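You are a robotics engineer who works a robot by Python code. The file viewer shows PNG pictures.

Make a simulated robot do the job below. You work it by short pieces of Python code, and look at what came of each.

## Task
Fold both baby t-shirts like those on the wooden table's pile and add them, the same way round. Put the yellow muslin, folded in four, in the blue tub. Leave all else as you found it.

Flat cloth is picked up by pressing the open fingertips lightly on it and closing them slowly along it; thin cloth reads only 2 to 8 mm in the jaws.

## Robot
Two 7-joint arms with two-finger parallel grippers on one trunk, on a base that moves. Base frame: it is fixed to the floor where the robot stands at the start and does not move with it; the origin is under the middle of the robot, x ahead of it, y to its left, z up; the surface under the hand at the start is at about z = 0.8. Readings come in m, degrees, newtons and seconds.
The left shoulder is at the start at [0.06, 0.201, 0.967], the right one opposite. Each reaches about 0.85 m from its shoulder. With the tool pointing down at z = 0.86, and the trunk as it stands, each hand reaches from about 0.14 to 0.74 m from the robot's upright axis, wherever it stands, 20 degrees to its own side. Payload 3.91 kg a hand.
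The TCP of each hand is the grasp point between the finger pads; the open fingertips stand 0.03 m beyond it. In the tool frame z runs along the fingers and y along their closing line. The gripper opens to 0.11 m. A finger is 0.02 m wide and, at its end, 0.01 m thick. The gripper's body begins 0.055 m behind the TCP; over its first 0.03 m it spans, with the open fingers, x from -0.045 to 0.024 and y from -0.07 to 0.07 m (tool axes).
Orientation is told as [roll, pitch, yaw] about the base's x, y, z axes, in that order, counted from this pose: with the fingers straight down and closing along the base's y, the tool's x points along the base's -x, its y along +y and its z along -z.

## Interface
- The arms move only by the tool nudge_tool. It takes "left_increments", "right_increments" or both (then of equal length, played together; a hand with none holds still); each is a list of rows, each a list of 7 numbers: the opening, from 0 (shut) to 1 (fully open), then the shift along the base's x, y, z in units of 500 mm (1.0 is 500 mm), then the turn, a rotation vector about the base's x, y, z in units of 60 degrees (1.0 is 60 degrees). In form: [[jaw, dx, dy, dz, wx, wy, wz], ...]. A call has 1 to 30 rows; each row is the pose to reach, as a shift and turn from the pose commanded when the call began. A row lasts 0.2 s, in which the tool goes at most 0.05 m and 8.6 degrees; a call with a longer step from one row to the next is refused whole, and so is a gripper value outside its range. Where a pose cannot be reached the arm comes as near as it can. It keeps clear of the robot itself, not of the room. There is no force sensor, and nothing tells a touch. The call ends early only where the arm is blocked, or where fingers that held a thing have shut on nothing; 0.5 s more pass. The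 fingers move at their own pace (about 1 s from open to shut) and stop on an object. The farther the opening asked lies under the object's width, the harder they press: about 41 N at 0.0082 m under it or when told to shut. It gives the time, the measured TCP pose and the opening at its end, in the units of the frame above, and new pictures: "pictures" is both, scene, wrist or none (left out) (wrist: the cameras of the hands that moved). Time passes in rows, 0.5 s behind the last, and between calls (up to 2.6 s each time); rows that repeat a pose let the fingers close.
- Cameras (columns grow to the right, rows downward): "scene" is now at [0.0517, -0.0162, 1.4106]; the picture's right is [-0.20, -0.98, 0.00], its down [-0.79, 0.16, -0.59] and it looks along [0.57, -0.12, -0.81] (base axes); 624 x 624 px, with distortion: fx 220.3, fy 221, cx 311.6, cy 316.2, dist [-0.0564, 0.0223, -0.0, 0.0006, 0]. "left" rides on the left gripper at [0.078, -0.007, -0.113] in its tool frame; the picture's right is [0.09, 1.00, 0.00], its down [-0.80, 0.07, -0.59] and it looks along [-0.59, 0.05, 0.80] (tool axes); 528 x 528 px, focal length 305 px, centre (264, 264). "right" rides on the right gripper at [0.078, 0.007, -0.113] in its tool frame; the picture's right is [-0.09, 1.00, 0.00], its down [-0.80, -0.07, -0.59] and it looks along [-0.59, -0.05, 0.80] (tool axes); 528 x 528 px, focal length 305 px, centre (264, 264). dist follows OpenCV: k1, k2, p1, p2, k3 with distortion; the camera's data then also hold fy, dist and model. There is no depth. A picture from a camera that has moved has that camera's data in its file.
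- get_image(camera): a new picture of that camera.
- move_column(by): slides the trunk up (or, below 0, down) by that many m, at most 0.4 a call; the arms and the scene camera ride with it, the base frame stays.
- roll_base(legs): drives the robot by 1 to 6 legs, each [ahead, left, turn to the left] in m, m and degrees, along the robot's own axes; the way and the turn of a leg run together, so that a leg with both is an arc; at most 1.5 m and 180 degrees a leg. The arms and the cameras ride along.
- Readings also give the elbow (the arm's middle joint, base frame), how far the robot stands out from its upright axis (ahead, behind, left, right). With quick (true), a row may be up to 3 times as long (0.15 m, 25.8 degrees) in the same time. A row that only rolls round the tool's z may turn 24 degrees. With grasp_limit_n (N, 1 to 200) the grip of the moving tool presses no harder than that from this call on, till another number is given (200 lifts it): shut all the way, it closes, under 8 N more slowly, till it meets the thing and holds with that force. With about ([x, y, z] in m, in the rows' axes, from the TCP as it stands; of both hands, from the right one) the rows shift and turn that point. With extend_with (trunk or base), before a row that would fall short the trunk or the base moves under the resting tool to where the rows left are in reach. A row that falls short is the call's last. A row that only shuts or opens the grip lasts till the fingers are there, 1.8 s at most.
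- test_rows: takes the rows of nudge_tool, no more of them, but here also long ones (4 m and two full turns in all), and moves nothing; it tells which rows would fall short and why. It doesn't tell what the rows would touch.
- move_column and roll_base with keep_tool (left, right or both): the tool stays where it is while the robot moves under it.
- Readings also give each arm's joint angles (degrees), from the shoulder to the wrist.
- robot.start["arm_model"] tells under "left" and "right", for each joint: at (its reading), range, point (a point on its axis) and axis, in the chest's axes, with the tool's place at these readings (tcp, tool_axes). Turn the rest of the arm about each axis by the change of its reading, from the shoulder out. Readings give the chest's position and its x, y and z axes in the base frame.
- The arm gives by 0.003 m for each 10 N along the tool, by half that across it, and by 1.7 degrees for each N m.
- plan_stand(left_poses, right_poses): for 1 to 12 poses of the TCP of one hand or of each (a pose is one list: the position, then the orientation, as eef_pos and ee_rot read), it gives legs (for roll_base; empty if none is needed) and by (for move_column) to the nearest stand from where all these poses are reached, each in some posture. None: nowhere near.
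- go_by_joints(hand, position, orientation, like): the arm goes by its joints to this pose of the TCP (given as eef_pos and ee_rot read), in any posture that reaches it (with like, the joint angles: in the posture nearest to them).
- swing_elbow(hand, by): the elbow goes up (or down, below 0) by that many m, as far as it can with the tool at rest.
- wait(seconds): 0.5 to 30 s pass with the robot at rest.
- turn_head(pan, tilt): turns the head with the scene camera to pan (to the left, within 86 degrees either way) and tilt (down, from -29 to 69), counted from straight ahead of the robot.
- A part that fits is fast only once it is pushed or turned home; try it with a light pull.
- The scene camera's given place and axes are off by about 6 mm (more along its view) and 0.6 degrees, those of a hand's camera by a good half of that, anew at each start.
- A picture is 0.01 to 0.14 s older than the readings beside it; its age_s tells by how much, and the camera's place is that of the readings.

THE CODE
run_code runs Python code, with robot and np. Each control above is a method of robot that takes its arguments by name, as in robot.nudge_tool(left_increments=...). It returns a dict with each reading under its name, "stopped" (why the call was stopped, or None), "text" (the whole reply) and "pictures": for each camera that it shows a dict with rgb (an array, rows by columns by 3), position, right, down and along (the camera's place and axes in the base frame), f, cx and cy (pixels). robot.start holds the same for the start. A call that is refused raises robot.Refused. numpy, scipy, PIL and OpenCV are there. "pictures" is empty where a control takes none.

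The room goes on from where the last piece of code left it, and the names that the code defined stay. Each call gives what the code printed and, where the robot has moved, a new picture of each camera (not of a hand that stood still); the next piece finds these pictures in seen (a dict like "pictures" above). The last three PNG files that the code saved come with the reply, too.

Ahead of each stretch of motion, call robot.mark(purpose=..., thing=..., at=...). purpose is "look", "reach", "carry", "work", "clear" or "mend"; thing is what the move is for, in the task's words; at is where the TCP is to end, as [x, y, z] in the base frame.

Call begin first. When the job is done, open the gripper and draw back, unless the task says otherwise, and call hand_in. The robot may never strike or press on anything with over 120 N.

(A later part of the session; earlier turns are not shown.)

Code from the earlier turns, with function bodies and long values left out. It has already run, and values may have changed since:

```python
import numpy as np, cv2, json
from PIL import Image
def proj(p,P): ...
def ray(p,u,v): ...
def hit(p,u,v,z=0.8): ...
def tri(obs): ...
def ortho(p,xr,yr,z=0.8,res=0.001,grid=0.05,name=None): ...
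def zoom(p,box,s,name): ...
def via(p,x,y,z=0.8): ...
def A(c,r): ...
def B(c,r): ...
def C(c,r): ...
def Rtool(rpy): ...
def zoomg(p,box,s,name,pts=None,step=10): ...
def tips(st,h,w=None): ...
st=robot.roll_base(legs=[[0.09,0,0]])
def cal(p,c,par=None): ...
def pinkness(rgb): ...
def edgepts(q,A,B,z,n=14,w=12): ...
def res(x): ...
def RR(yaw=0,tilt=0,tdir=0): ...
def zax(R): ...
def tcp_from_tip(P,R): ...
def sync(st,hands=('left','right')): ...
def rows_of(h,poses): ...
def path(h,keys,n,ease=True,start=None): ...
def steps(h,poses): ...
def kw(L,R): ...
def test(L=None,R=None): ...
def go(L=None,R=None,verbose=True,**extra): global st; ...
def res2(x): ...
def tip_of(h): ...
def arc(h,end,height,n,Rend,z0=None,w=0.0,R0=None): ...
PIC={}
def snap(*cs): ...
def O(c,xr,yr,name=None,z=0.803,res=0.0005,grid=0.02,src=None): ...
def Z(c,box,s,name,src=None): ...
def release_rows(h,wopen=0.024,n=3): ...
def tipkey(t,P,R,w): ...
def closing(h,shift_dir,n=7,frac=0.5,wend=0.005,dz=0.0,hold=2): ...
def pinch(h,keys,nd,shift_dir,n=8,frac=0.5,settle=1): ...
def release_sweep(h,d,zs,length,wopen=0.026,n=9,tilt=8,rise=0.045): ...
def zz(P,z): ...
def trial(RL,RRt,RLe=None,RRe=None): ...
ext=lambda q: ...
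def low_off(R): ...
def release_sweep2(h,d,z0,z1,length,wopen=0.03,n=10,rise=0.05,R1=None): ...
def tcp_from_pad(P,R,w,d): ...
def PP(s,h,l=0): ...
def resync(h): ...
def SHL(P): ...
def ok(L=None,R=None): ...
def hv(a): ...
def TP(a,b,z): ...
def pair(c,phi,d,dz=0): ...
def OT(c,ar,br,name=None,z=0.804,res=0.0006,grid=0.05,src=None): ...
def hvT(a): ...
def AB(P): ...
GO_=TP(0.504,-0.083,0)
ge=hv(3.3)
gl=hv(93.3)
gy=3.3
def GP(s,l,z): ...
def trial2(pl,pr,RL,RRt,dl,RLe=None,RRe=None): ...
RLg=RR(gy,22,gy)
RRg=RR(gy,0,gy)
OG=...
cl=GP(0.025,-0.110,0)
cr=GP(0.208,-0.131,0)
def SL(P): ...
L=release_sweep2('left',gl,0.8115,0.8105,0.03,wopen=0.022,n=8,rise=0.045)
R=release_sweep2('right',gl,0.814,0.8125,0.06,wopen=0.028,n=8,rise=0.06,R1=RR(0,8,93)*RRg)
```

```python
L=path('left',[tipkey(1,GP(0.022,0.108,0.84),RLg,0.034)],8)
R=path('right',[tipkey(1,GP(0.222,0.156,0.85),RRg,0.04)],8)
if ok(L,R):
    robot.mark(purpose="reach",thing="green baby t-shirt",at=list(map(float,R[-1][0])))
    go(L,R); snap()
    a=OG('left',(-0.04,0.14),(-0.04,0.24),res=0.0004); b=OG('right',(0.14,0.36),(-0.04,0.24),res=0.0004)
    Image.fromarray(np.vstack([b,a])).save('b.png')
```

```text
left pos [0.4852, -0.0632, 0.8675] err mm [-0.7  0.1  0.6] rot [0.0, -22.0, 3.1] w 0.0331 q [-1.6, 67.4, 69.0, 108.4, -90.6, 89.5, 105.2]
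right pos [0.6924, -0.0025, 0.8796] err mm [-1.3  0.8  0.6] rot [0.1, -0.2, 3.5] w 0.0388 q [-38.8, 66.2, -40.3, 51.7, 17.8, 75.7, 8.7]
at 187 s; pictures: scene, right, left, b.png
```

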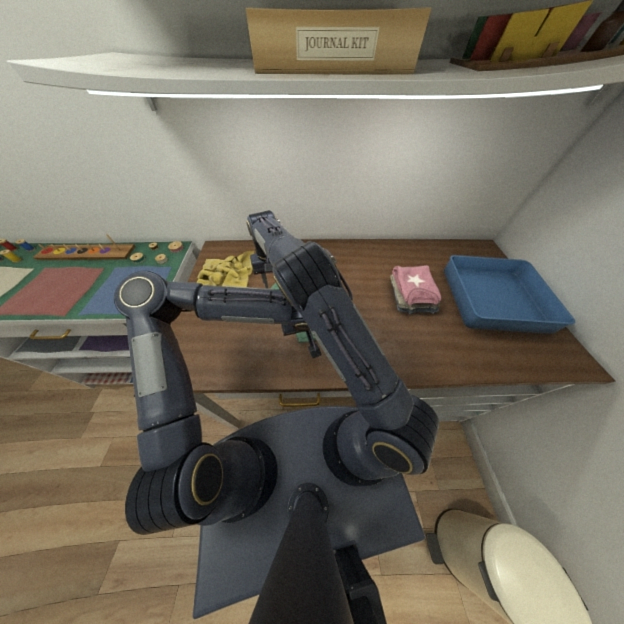

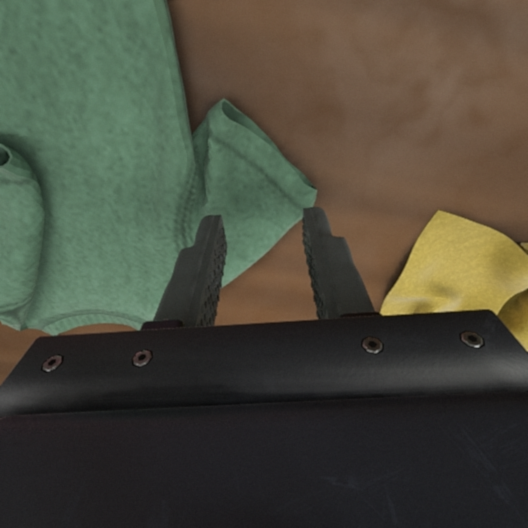

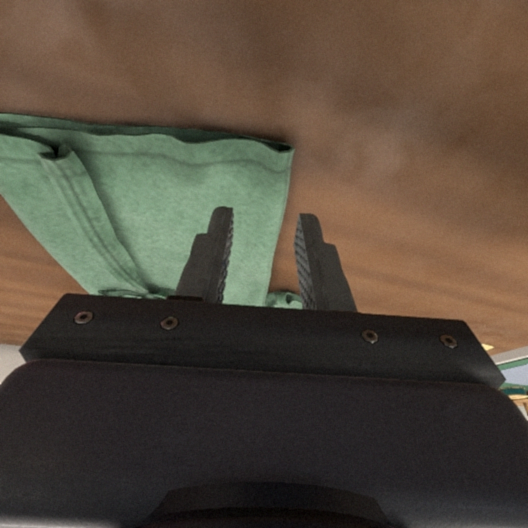

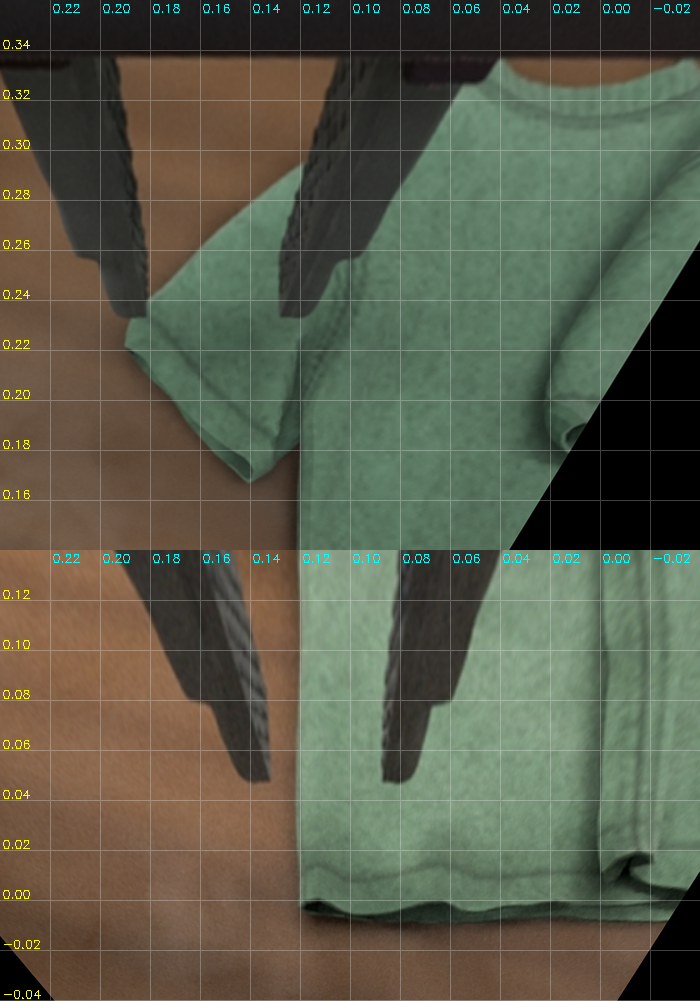

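```python
cl=GP(0.021,0.1075,0); cr=GP(0.227,0.158,0)
L=pinch('left',[tipkey(0.5,zz(cl,0.82),RLg,0.035),tipkey(1,zz(cl,0.8048),RLg,0.035)],5,-gl,n=8,frac=0.5,settle=1)
R=pinch('right',[tipkey(0.5,zz(cr,0.822),RRg,0.04),tipkey(1,zz(cr,0.8012),RRg,0.04)],5,-gl,n=8,frac=0.5,settle=1)
if ok(L,R):
    robot.mark(purpose="reach",thing="green baby t-shirt",at=list(map(float,R[-1][0])))
    go(L,R); snap(); Z('left',(150,130,390,320),4,'a.png'); Z('right',(150,100,390,320),4,'c.png')
    if min(st['left_gripper_width'],st['right_gripper_width'])>0.0015:
        print(SL(tip_of('left')),SL(tip_of('right')))
        L=arc('left',GP(0.021,0.062,0.816),0.017,10,RLg,z0=0.807)
        R=arc('right',GP(0.225,0.012,0.820),0.05,10,RRg,z0=0.804)
        if ok(L,R):
            robot.mark(purpose="work",thing="green baby t-shirt",at=list(map(float,R[-1][0])))
            go(L,R); snap()
            a=OG('left',(-0.04,0.14),(-0.12,0.16),res=0.0004); b=OG('right',(0.14,0.36),(-0.12,0.16),res=0.0004)
            Image.fromarray(np.vstack([b,a])).save('b.png')
```

```text
left pos [0.4844, -0.0795, 0.8336] err mm [-1.4 -0.7  1.9] rot [-0.1, -22.5, 3.2] w 0.0025 q [-4.0, 71.6, 64.8, 107.6, -95.0, 87.4, 108.3]
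right pos [0.6989, -0.0169, 0.8327] err mm [-0.7  1.5  2.5] rot [0.0, -0.1, 3.7] w 0.0032 q [-36.5, 69.3, -40.5, 53.9, 19.4, 70.4, 5.9]
[0.021  0.0925 0.8048] [0.227  0.1405 0.8012]
left pos [0.4863, -0.1093, 0.8437] err mm [-1.3 -0.   0.8] rot [-0.1, -22.3, 3.1] w 0.0025 q [-8.6, 73.1, 65.0, 102.0, -93.9, 88.7, 107.2]
right pos [0.704, -0.1465, 0.8499] err mm [-1.   0.3  0.9] rot [-0.2, 0.0, 3.7] w 0.0032 q [-28.2, 60.6, -42.8, 61.2, 17.3, 68.5, -7.1]
at 193 s; pictures: scene, right, left, a.png, c.png, b.png
```

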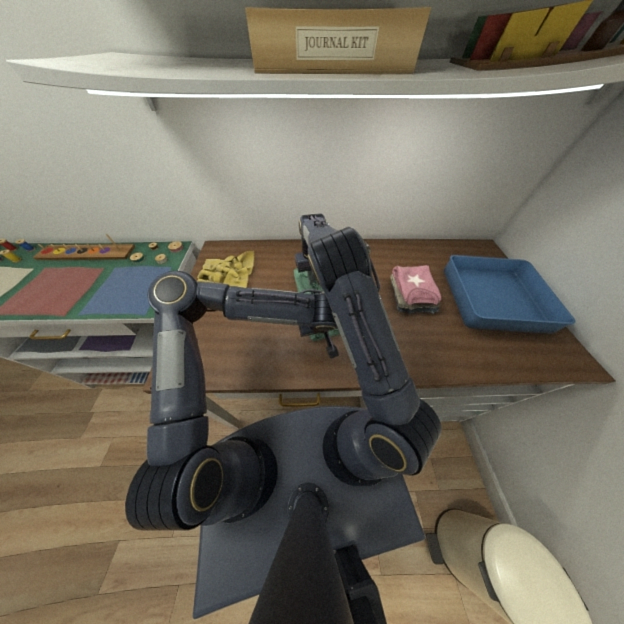

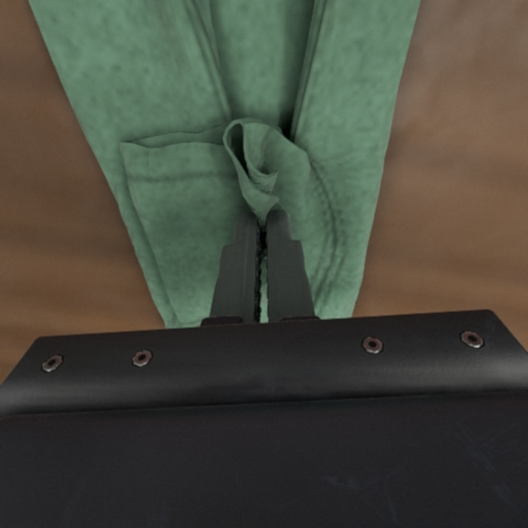

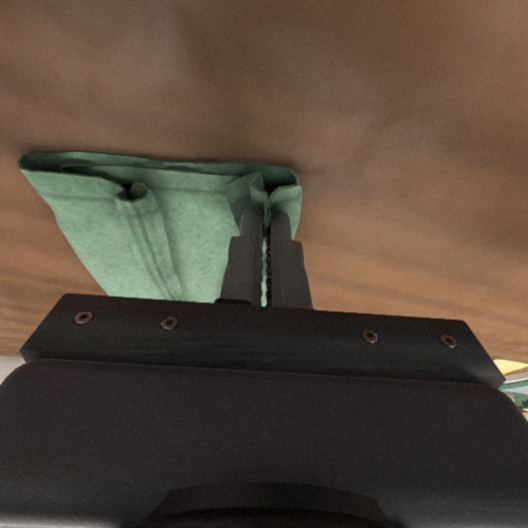

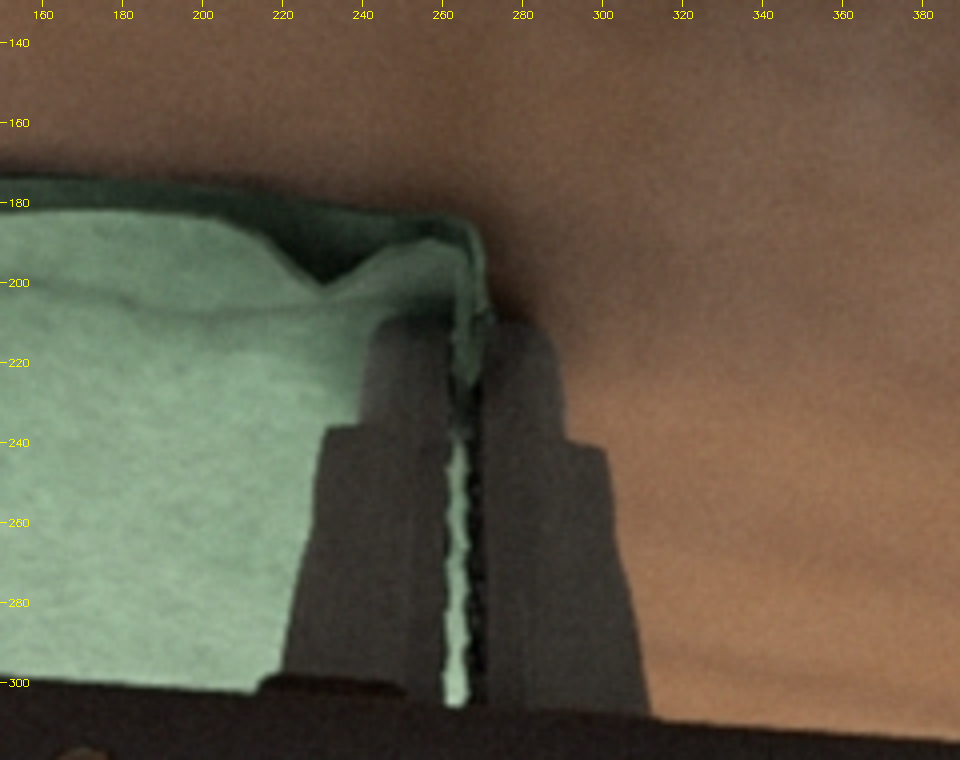

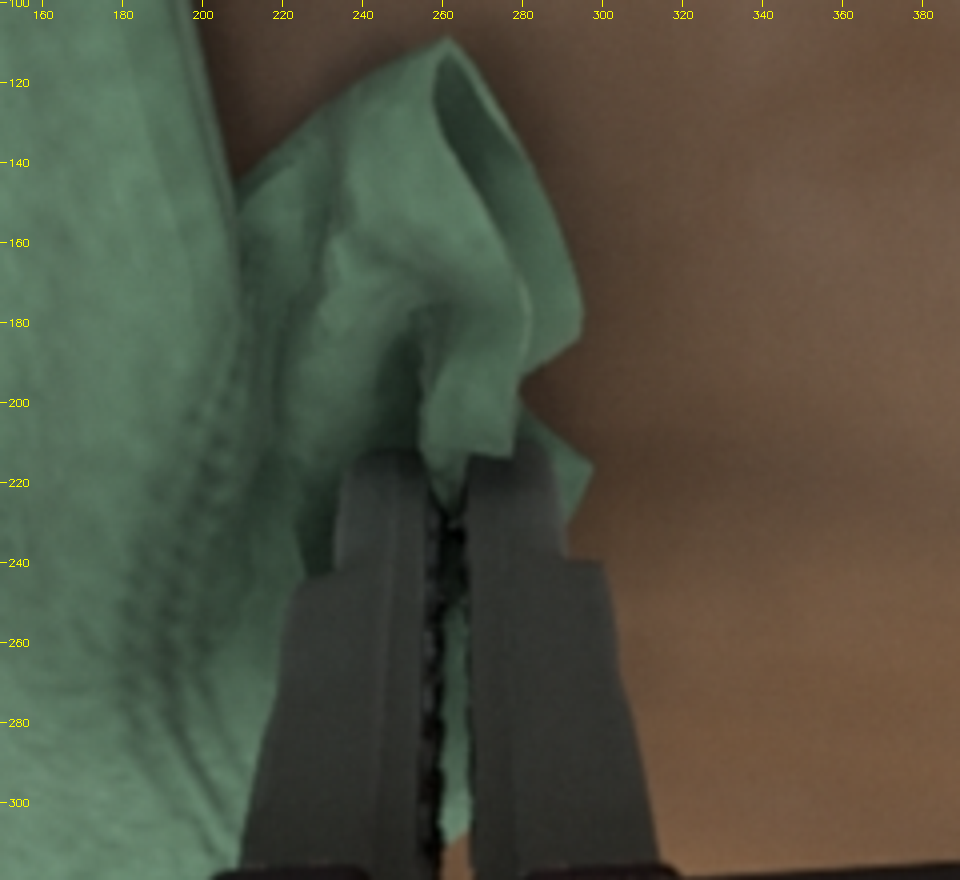

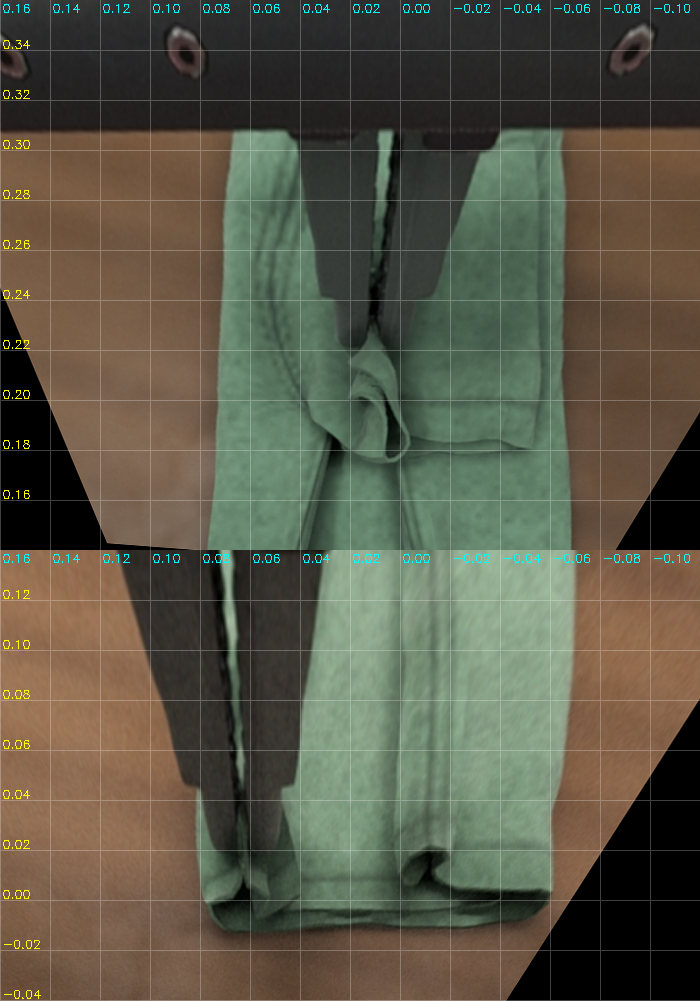

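```python
L=release_sweep2('left',-gl,0.8112,0.8102,0.034,wopen=0.022,n=8,rise=0.05)
R=release_sweep2('right',-gl,0.820,0.819,0.06,wopen=0.028,n=8,rise=0.06,R1=RR(0,8,-87)*RRg)
if ok(L,R):
    robot.mark(purpose="clear",thing="green baby t-shirt",at=list(map(float,R[-1][0])))
    go(L,R); snap()
    a=OG('left',(-0.04,0.14),(-0.12,0.16),res=0.0004); b=OG('right',(0.14,0.36),(-0.12,0.16),res=0.0004)
    Image.fromarray(np.vstack([b,a])).save('b.png')
```

```text
NOT OK left hand would fall short: row 13 (row 13: the arm would meet the other arm; short by 0.006 m and 0.0 degrees; the last pose is in reach with the trunk moved by 0.05 m; with extend_with the robot looks for a place from which the rows are in reach) [(0.0225, np.float64(0.0)), (0.0269, np.float64(3.64))]
at 193 s; pictures: scene
```

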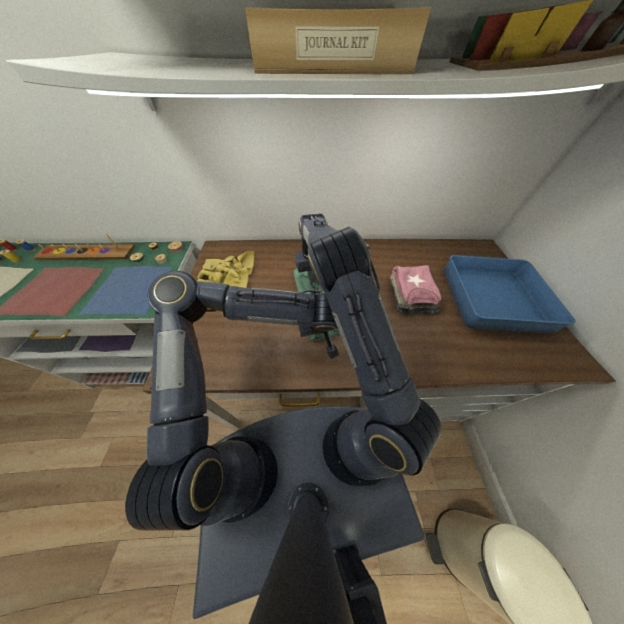

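```python
L=release_sweep2('left',-gl,0.8112,0.8102,0.034,wopen=0.022,n=8,rise=0.028)
if ok(L,R):
    robot.mark(purpose="clear",thing="green baby t-shirt",at=list(map(float,R[-1][0])))
    go(L,R); snap()
    a=OG('left',(-0.04,0.14),(-0.12,0.16),res=0.0004); b=OG('right',(0.14,0.36),(-0.12,0.16),res=0.0004)
    Image.fromarray(np.vstack([b,a])).save('b.png')
```

```text
left pos [0.4898, -0.1618, 0.8685] err mm [-0.8 -0.8  0.7] rot [0.0, -22.2, 3.1] w 0.0224 q [-16.8, 75.3, 65.8, 90.7, -92.2, 91.4, 103.8]
right pos [0.7085, -0.223, 0.9105] err mm [-0.9 -0.1  1. ] rot [-7.8, -0.1, 3.7] w 0.0281 q [-26.2, 55.9, -46.8, 57.0, 9.8, 74.9, -10.0]
at 196 s; pictures: scene, right, left, b.png
```

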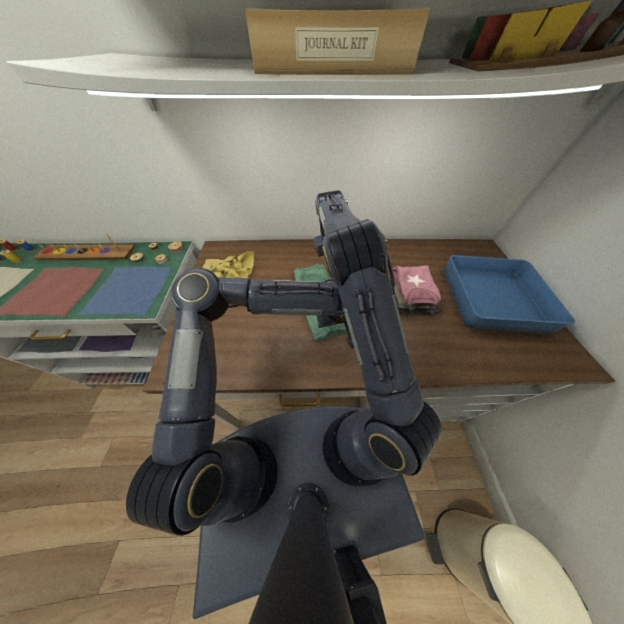

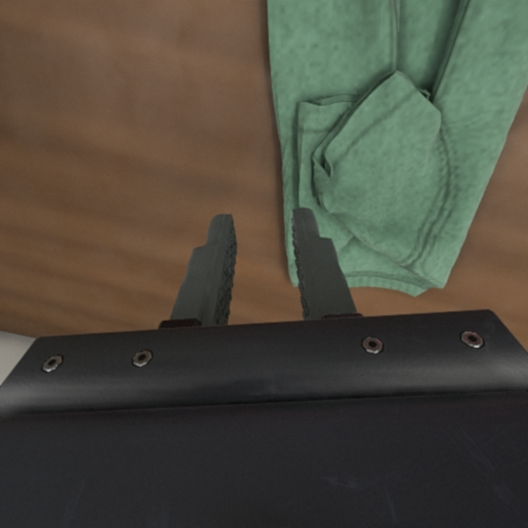

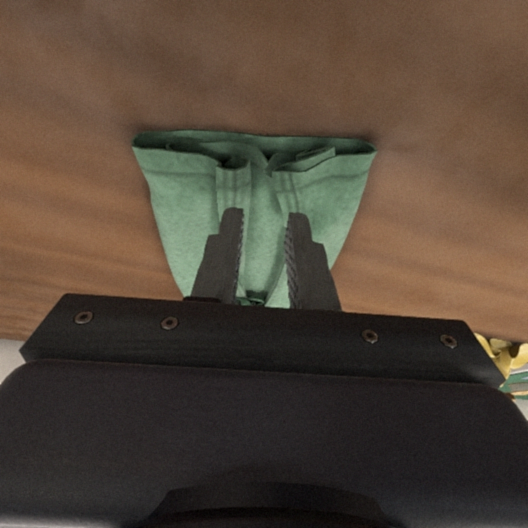

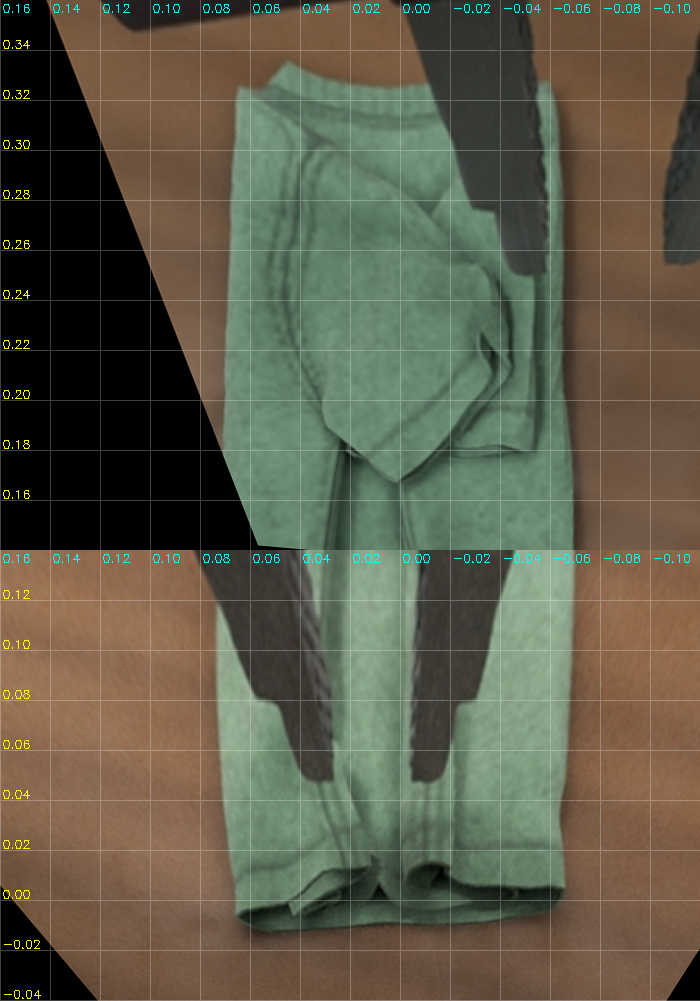

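```python
RLf=RR(gy-90,15,gy-90); RRf=RR(gy+90,15,gy+90)
L=path('left',[tipkey(0.35,GP(0.02,0.08,0.85),RR(gy-28,18,gy-20),0.035),tipkey(0.8,GP(0.016,0.07,0.855),RR(gy-80,15,gy-80),0.04),tipkey(1,GP(0.016,0.046,0.845),RLf,0.04)],19)
R=path('right',[tipkey(0.4,GP(0.17,-0.09,0.885),RR(gy+38,5,gy+90),0.035),tipkey(0.8,GP(0.05,-0.07,0.87),RR(gy+78,14,gy+90),0.04),tipkey(1,GP(0.016,-0.046,0.845),RRf,0.04)],19)
test(L,R)
RLe=RR(0,20,gy)*RLf; RRe=RR(0,20,gy)*RRf
ex=lambda l,Ra,Re:[(tcp_from_tip(GP(0.016,l,0.81),Ra),Ra,0.04),(tcp_from_tip(GP(0.15,l,0.90),Ra),Ra,0.04),(tcp_from_tip(GP(0.28,l,0.83),Re),Re,0.04),(tcp_from_tip(GP(0.355,l,0.83),Re),Re,0.04),(tcp_from_tip(GP(0.355,l,0.87),Re),Re,0.04)]
print(robot.test_rows(**kw(L+ex(0.046,RLf,RLe),R+ex(-0.046,RRf,RRe)))['text'])
```

```text
left max step (0.013, np.float64(7.53))
right max step (0.0223, np.float64(6.62))
every row is in reach
left hand would fall short: row 24 (row 24: joint 4 at its end (1 is at the shoulder); short by 0.04 m and 0.0 degrees; the last pose is in reach with the trunk moved by 0.05 m; with extend_with the robot looks for a place from which the rows are in reach)
at 196 s; pictures: scene
```

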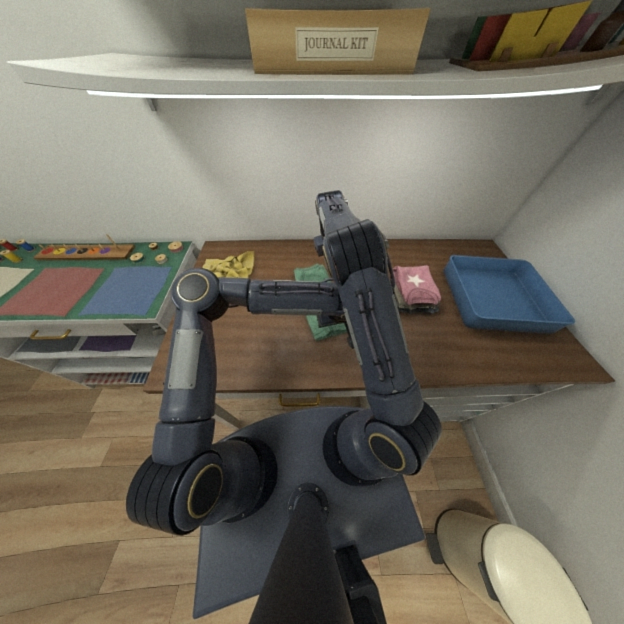

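```python
robot.mark(purpose="reach",thing="green baby t-shirt",at=list(map(float,R[-1][0])))
go(L,R); snap()
a=OG('left',(-0.05,0.15),(-0.1,0.12),res=0.0003,z=0.808); b=OG('right',(-0.05,0.15),(-0.12,0.1),res=0.0003,z=0.808)
Image.fromarray(np.hstack([a,b])).save('b.png'); OG('scene',(-0.06,0.4),(-0.2,0.25),'a.png',res=0.0006,grid=0.05)
```

```text
left pos [0.4929, -0.1176, 0.8741] err mm [-1.  -0.2  1.1] rot [0.1, -15.0, -86.6] w 0.0405 q [3.7, 77.9, 79.3, 94.9, -79.9, 83.5, 2.5]
right pos [0.4987, -0.2245, 0.8745] err mm [-1.4 -0.2  1.5] rot [-0.1, -14.9, 93.7] w 0.0391 q [-13.8, 19.7, -23.3, 110.4, 3.1, 51.5, -103.8]
at 201 s; pictures: scene, right, left, b.png, a.png
```

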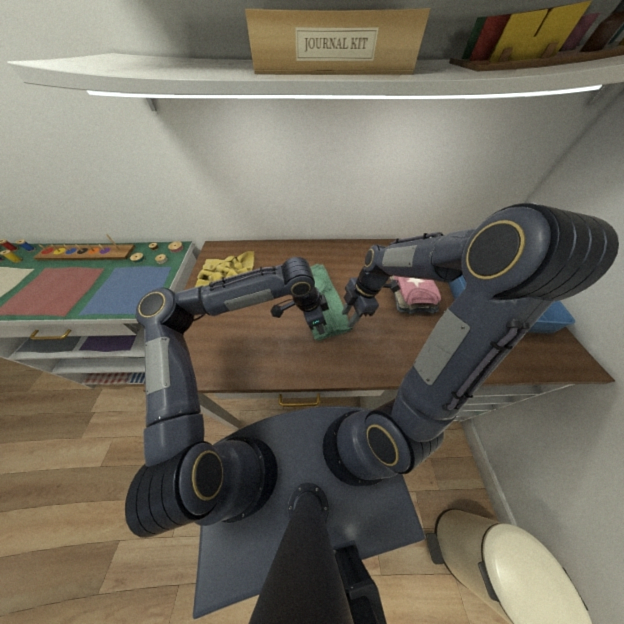

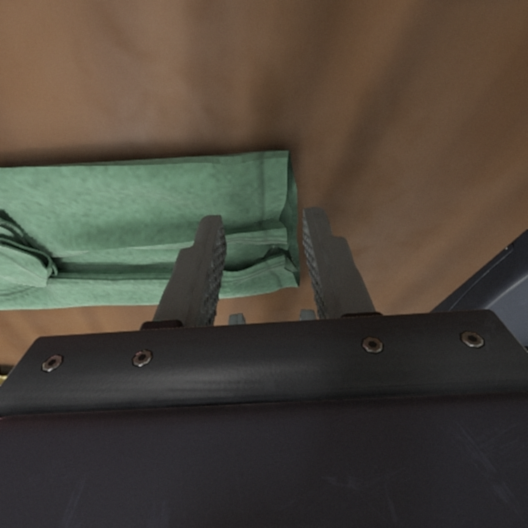

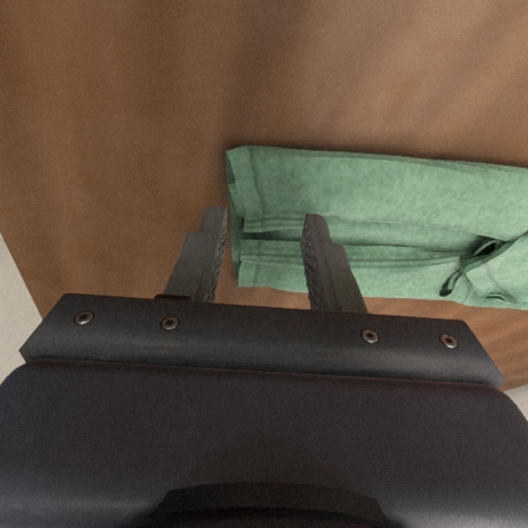

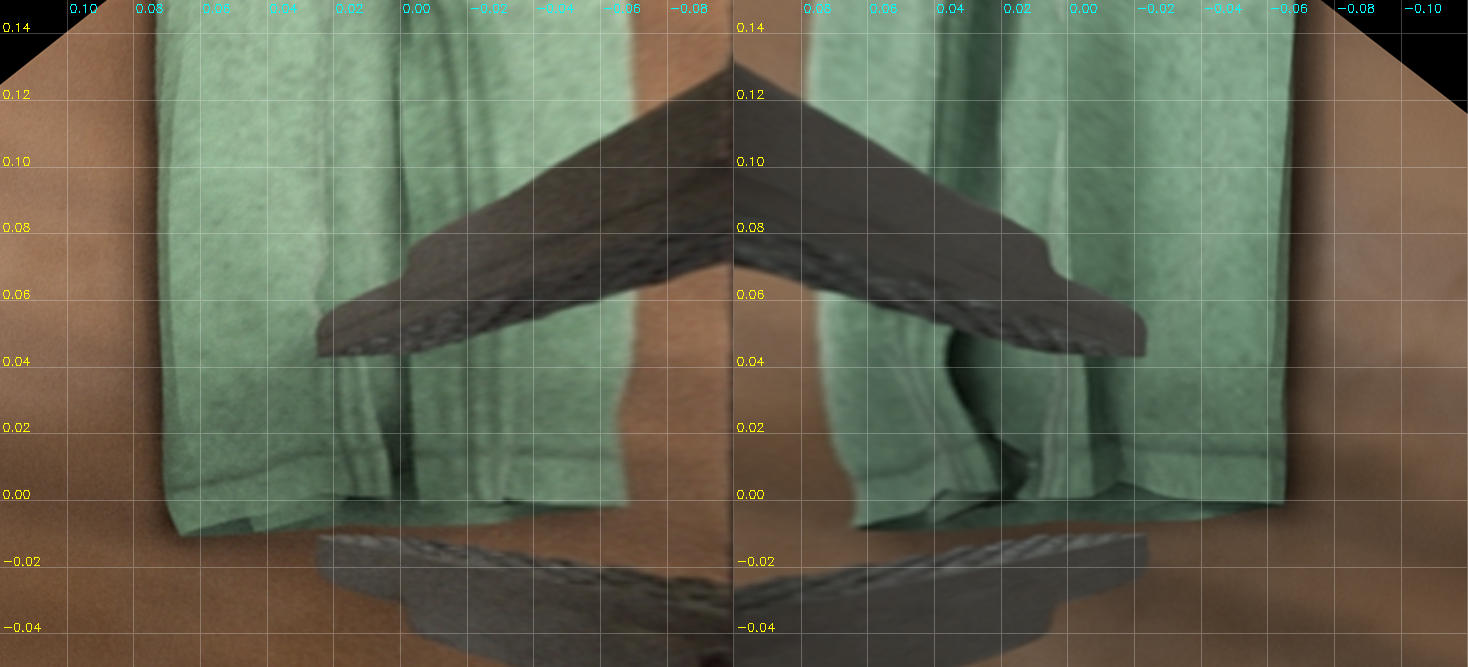

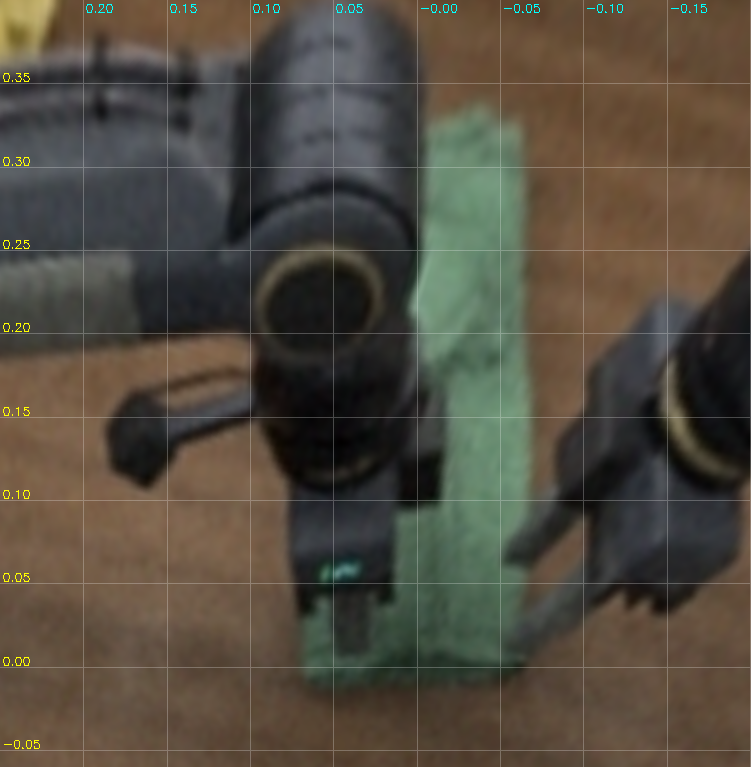

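```python
cl=GP(0.020,0.046,0); cr=GP(0.024,-0.043,0)
L=pinch('left',[tipkey(0.5,zz(cl,0.822),RLf,0.038),tipkey(1,zz(cl,0.8048),RLf,0.038)],5,ge,n=9,frac=0.5,settle=1)
R=pinch('right',[tipkey(0.5,zz(cr,0.822),RRf,0.038),tipkey(1,zz(cr,0.8042),RRf,0.038)],5,ge,n=9,frac=0.5,settle=1)
if ok(L,R):
    robot.mark(purpose="reach",thing="green baby t-shirt",at=list(map(float,R[-1][0])))
    go(L,R); snap(); Z('left',(150,130,390,320),4,'a.png'); Z('right',(150,130,390,320),4,'c.png'); print(SL(tip_of('left')),SL(tip_of('right')),st['left_elbow'])
```

```text
left pos [0.5133, -0.1156, 0.835] err mm [-1.1  0.7  2.2] rot [-0.1, -15.5, -86.8] w 0.0036 q [5.8, 82.0, 76.5, 93.1, -83.7, 80.7, -1.2]
right pos [0.5232, -0.2201, 0.8352] err mm [-1.2 -0.2  3. ] rot [-0.1, -15.2, 93.7] w 0.0023 q [-11.3, 28.0, -23.0, 107.4, 7.7, 46.8, -108.2]
[0.0365 0.046  0.8048] [ 0.0405 -0.043   0.8042] [0.486, 0.249, 1.0]
at 206 s; pictures: scene, right, left, a.png, c.png
```

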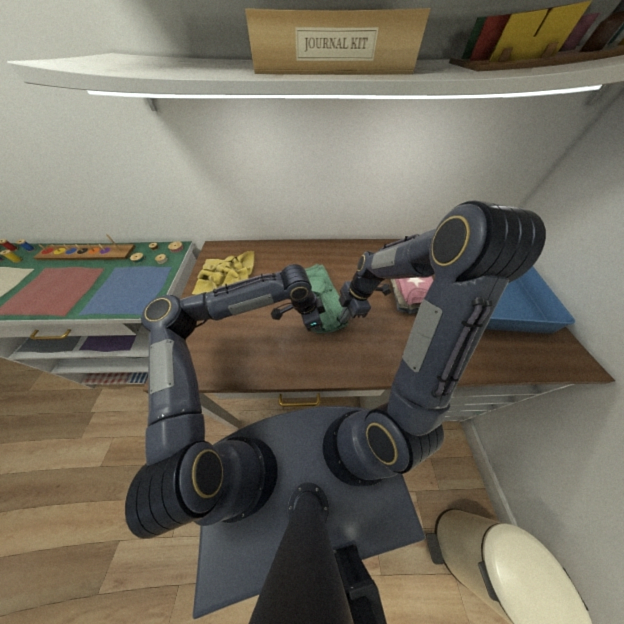

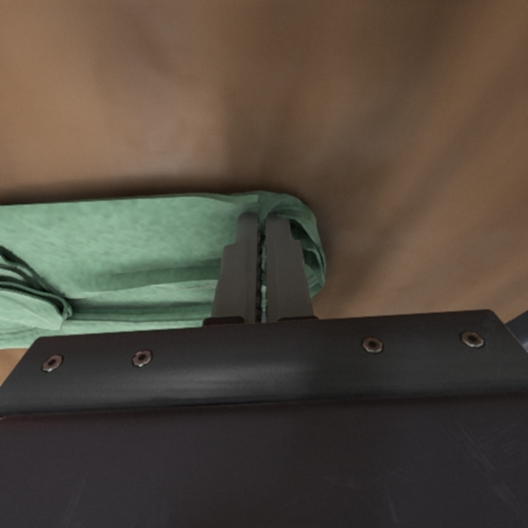

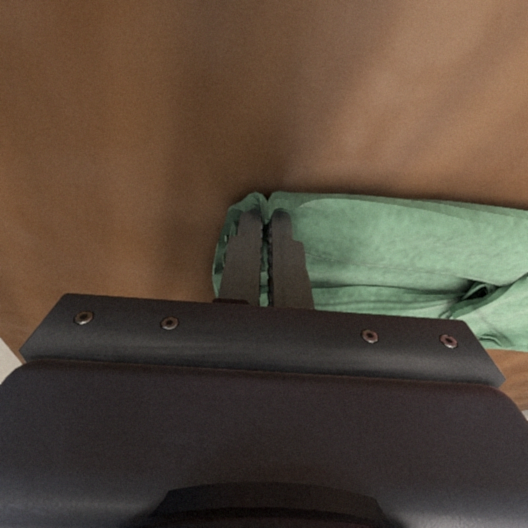

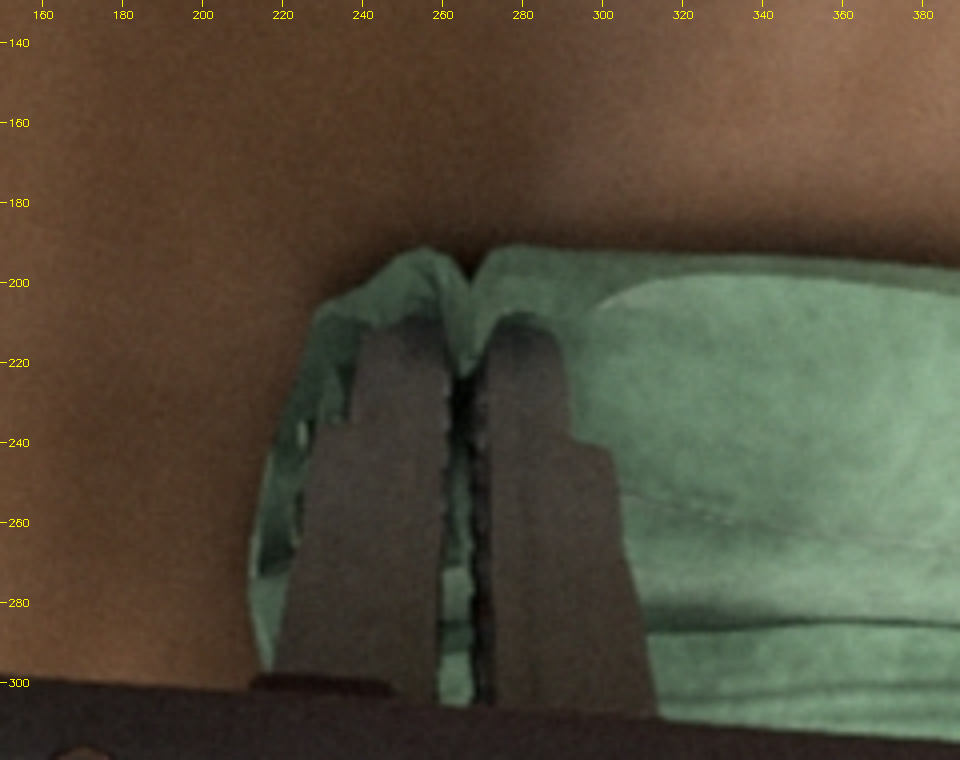

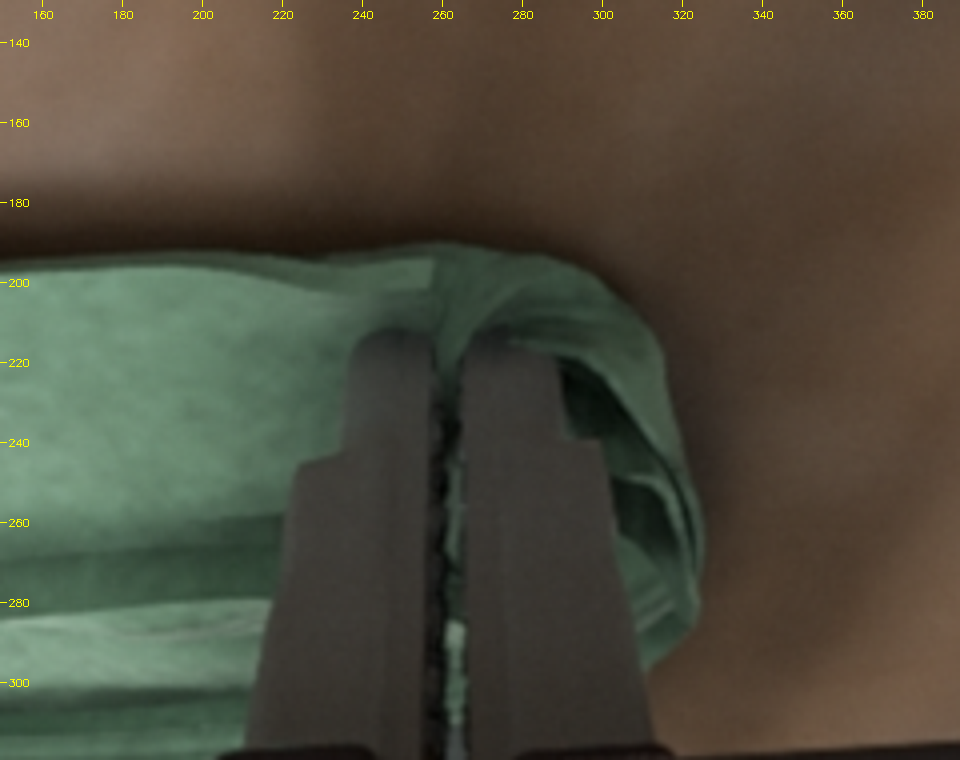

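```python
L=path('left',[tipkey(0.5,GP(0.0,0.050,0.825),RLf,0),tipkey(1,GP(-0.005,0.054,0.865),RLf,0)],8)
R=path('right',[tipkey(0.5,GP(0.003,-0.048,0.825),RRf,0),tipkey(1,GP(-0.002,-0.053,0.865),RRf,0)],8)
if ok(L,R):
    robot.mark(purpose="work",thing="green baby t-shirt",at=list(map(float,R[-1][0])))
    go(L,R); snap(); Z('left',(120,80,528,320),3,'a.png'); Z('right',(0,80,400,320),3,'c.png'); Z('scene',(280,255,380,355),9,'b.png')
```

```text
left pos [0.4716, -0.1108, 0.8943] err mm [-0.9 -0.1  1.3] rot [-0.2, -15.3, -86.8] w 0.0036 q [4.0, 75.7, 82.1, 98.3, -77.5, 85.1, 5.4]
right pos [0.4815, -0.2331, 0.8941] err mm [-1.  -0.8  1.1] rot [0.0, -15.2, 93.7] w 0.0023 q [-15.6, 14.6, -25.2, 111.9, 1.5, 54.9, -103.3]
at 208 s; pictures: scene, right, left, a.png, c.png, b.png
```

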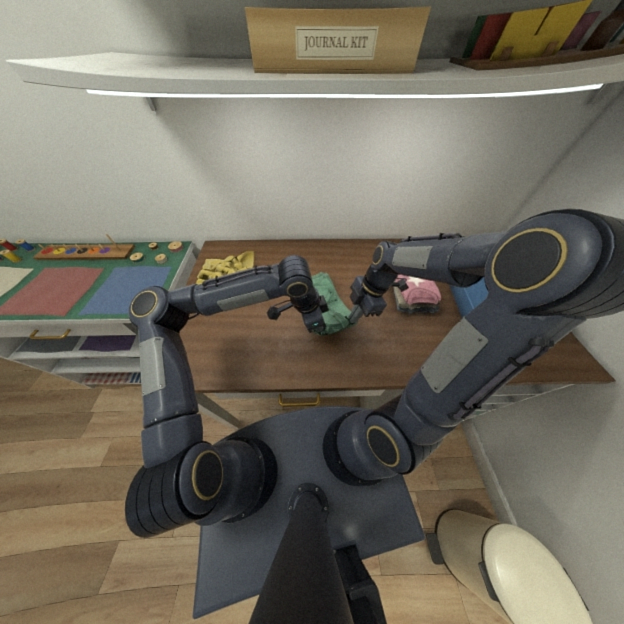

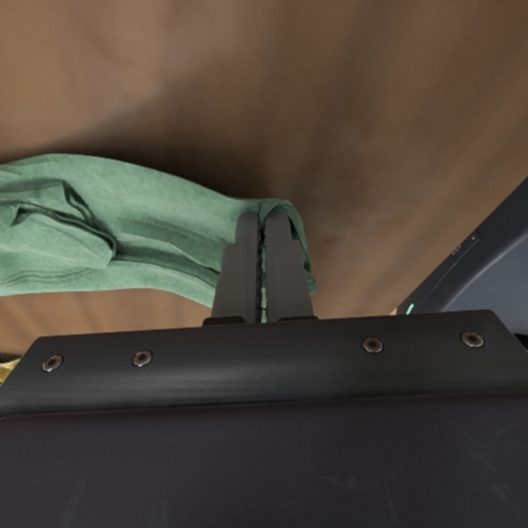

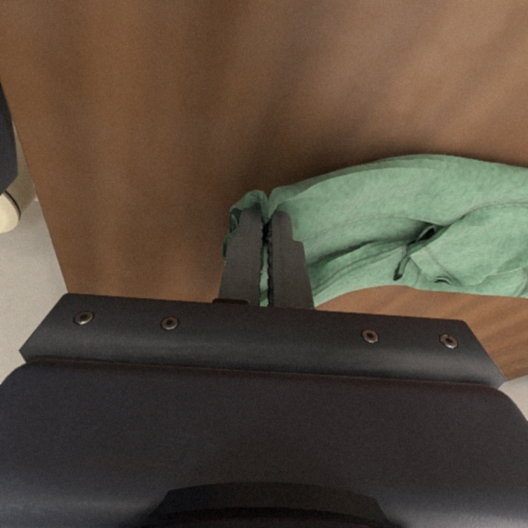

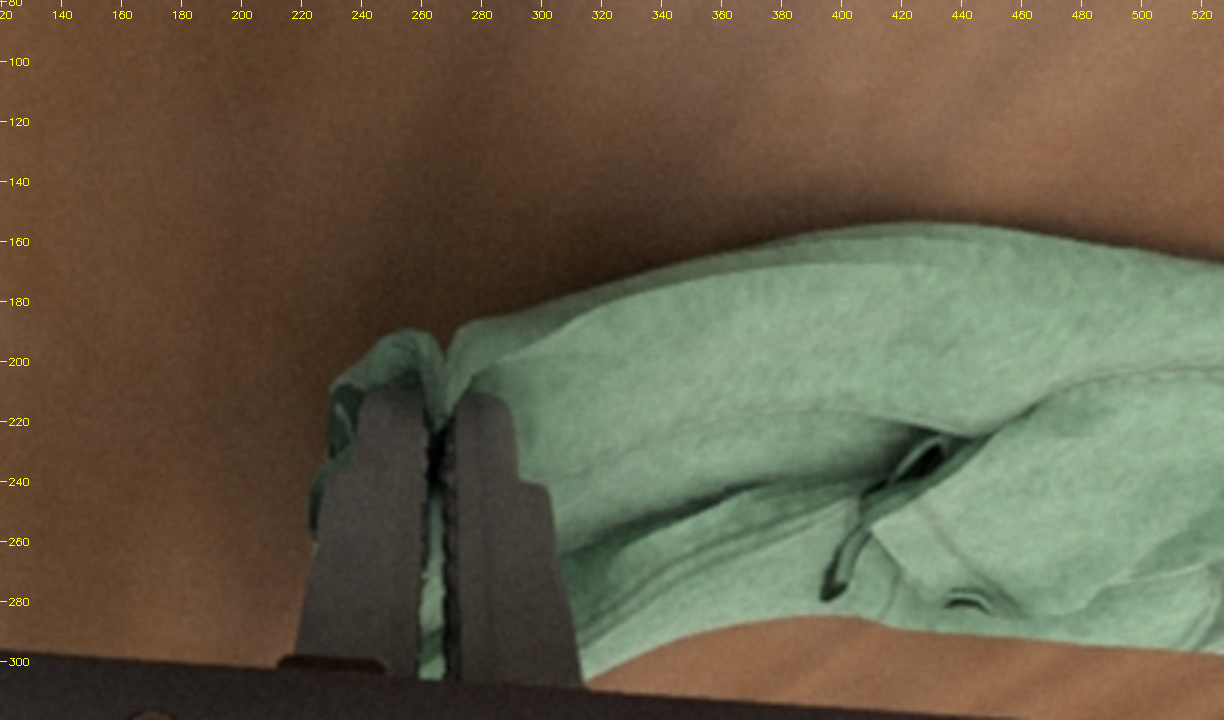

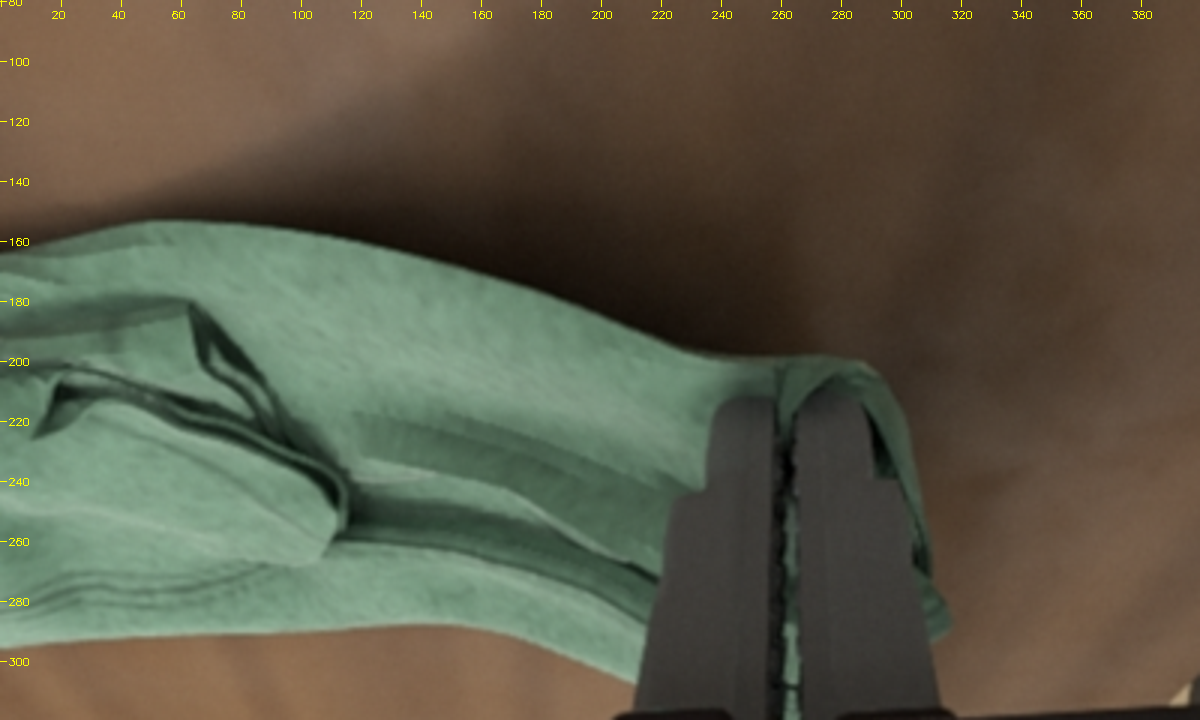

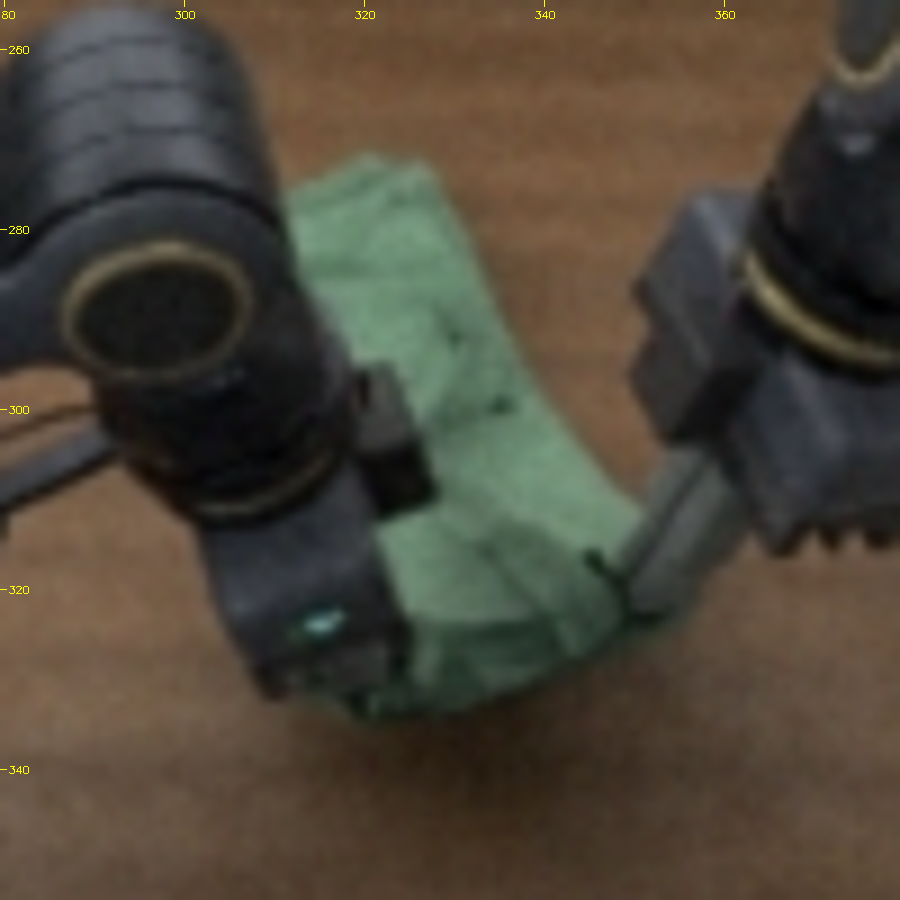

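```python
qs=cal(PIC['scene'],'scene')
print(SL(hit(qs,320.5,271.7,0.805)),SL(hit(qs,326.5,272.5,0.808)))
OG('scene',(-0.1,0.36),(-0.2,0.2),'a.png',res=0.0006,grid=0.02)
a=OG('left',(0.05,0.33),(-0.1,0.12),res=0.0004,z=0.808); b=OG('right',(0.05,0.33),(-0.12,0.1),res=0.0004,z=0.808)
Image.fromarray(np.hstack([a,b])).save('b.png');
```

```text
[ 0.2836 -0.0405  0.805 ] [ 0.27   -0.0613  0.808 ]
at 208 s; pictures: a.png, b.png
```

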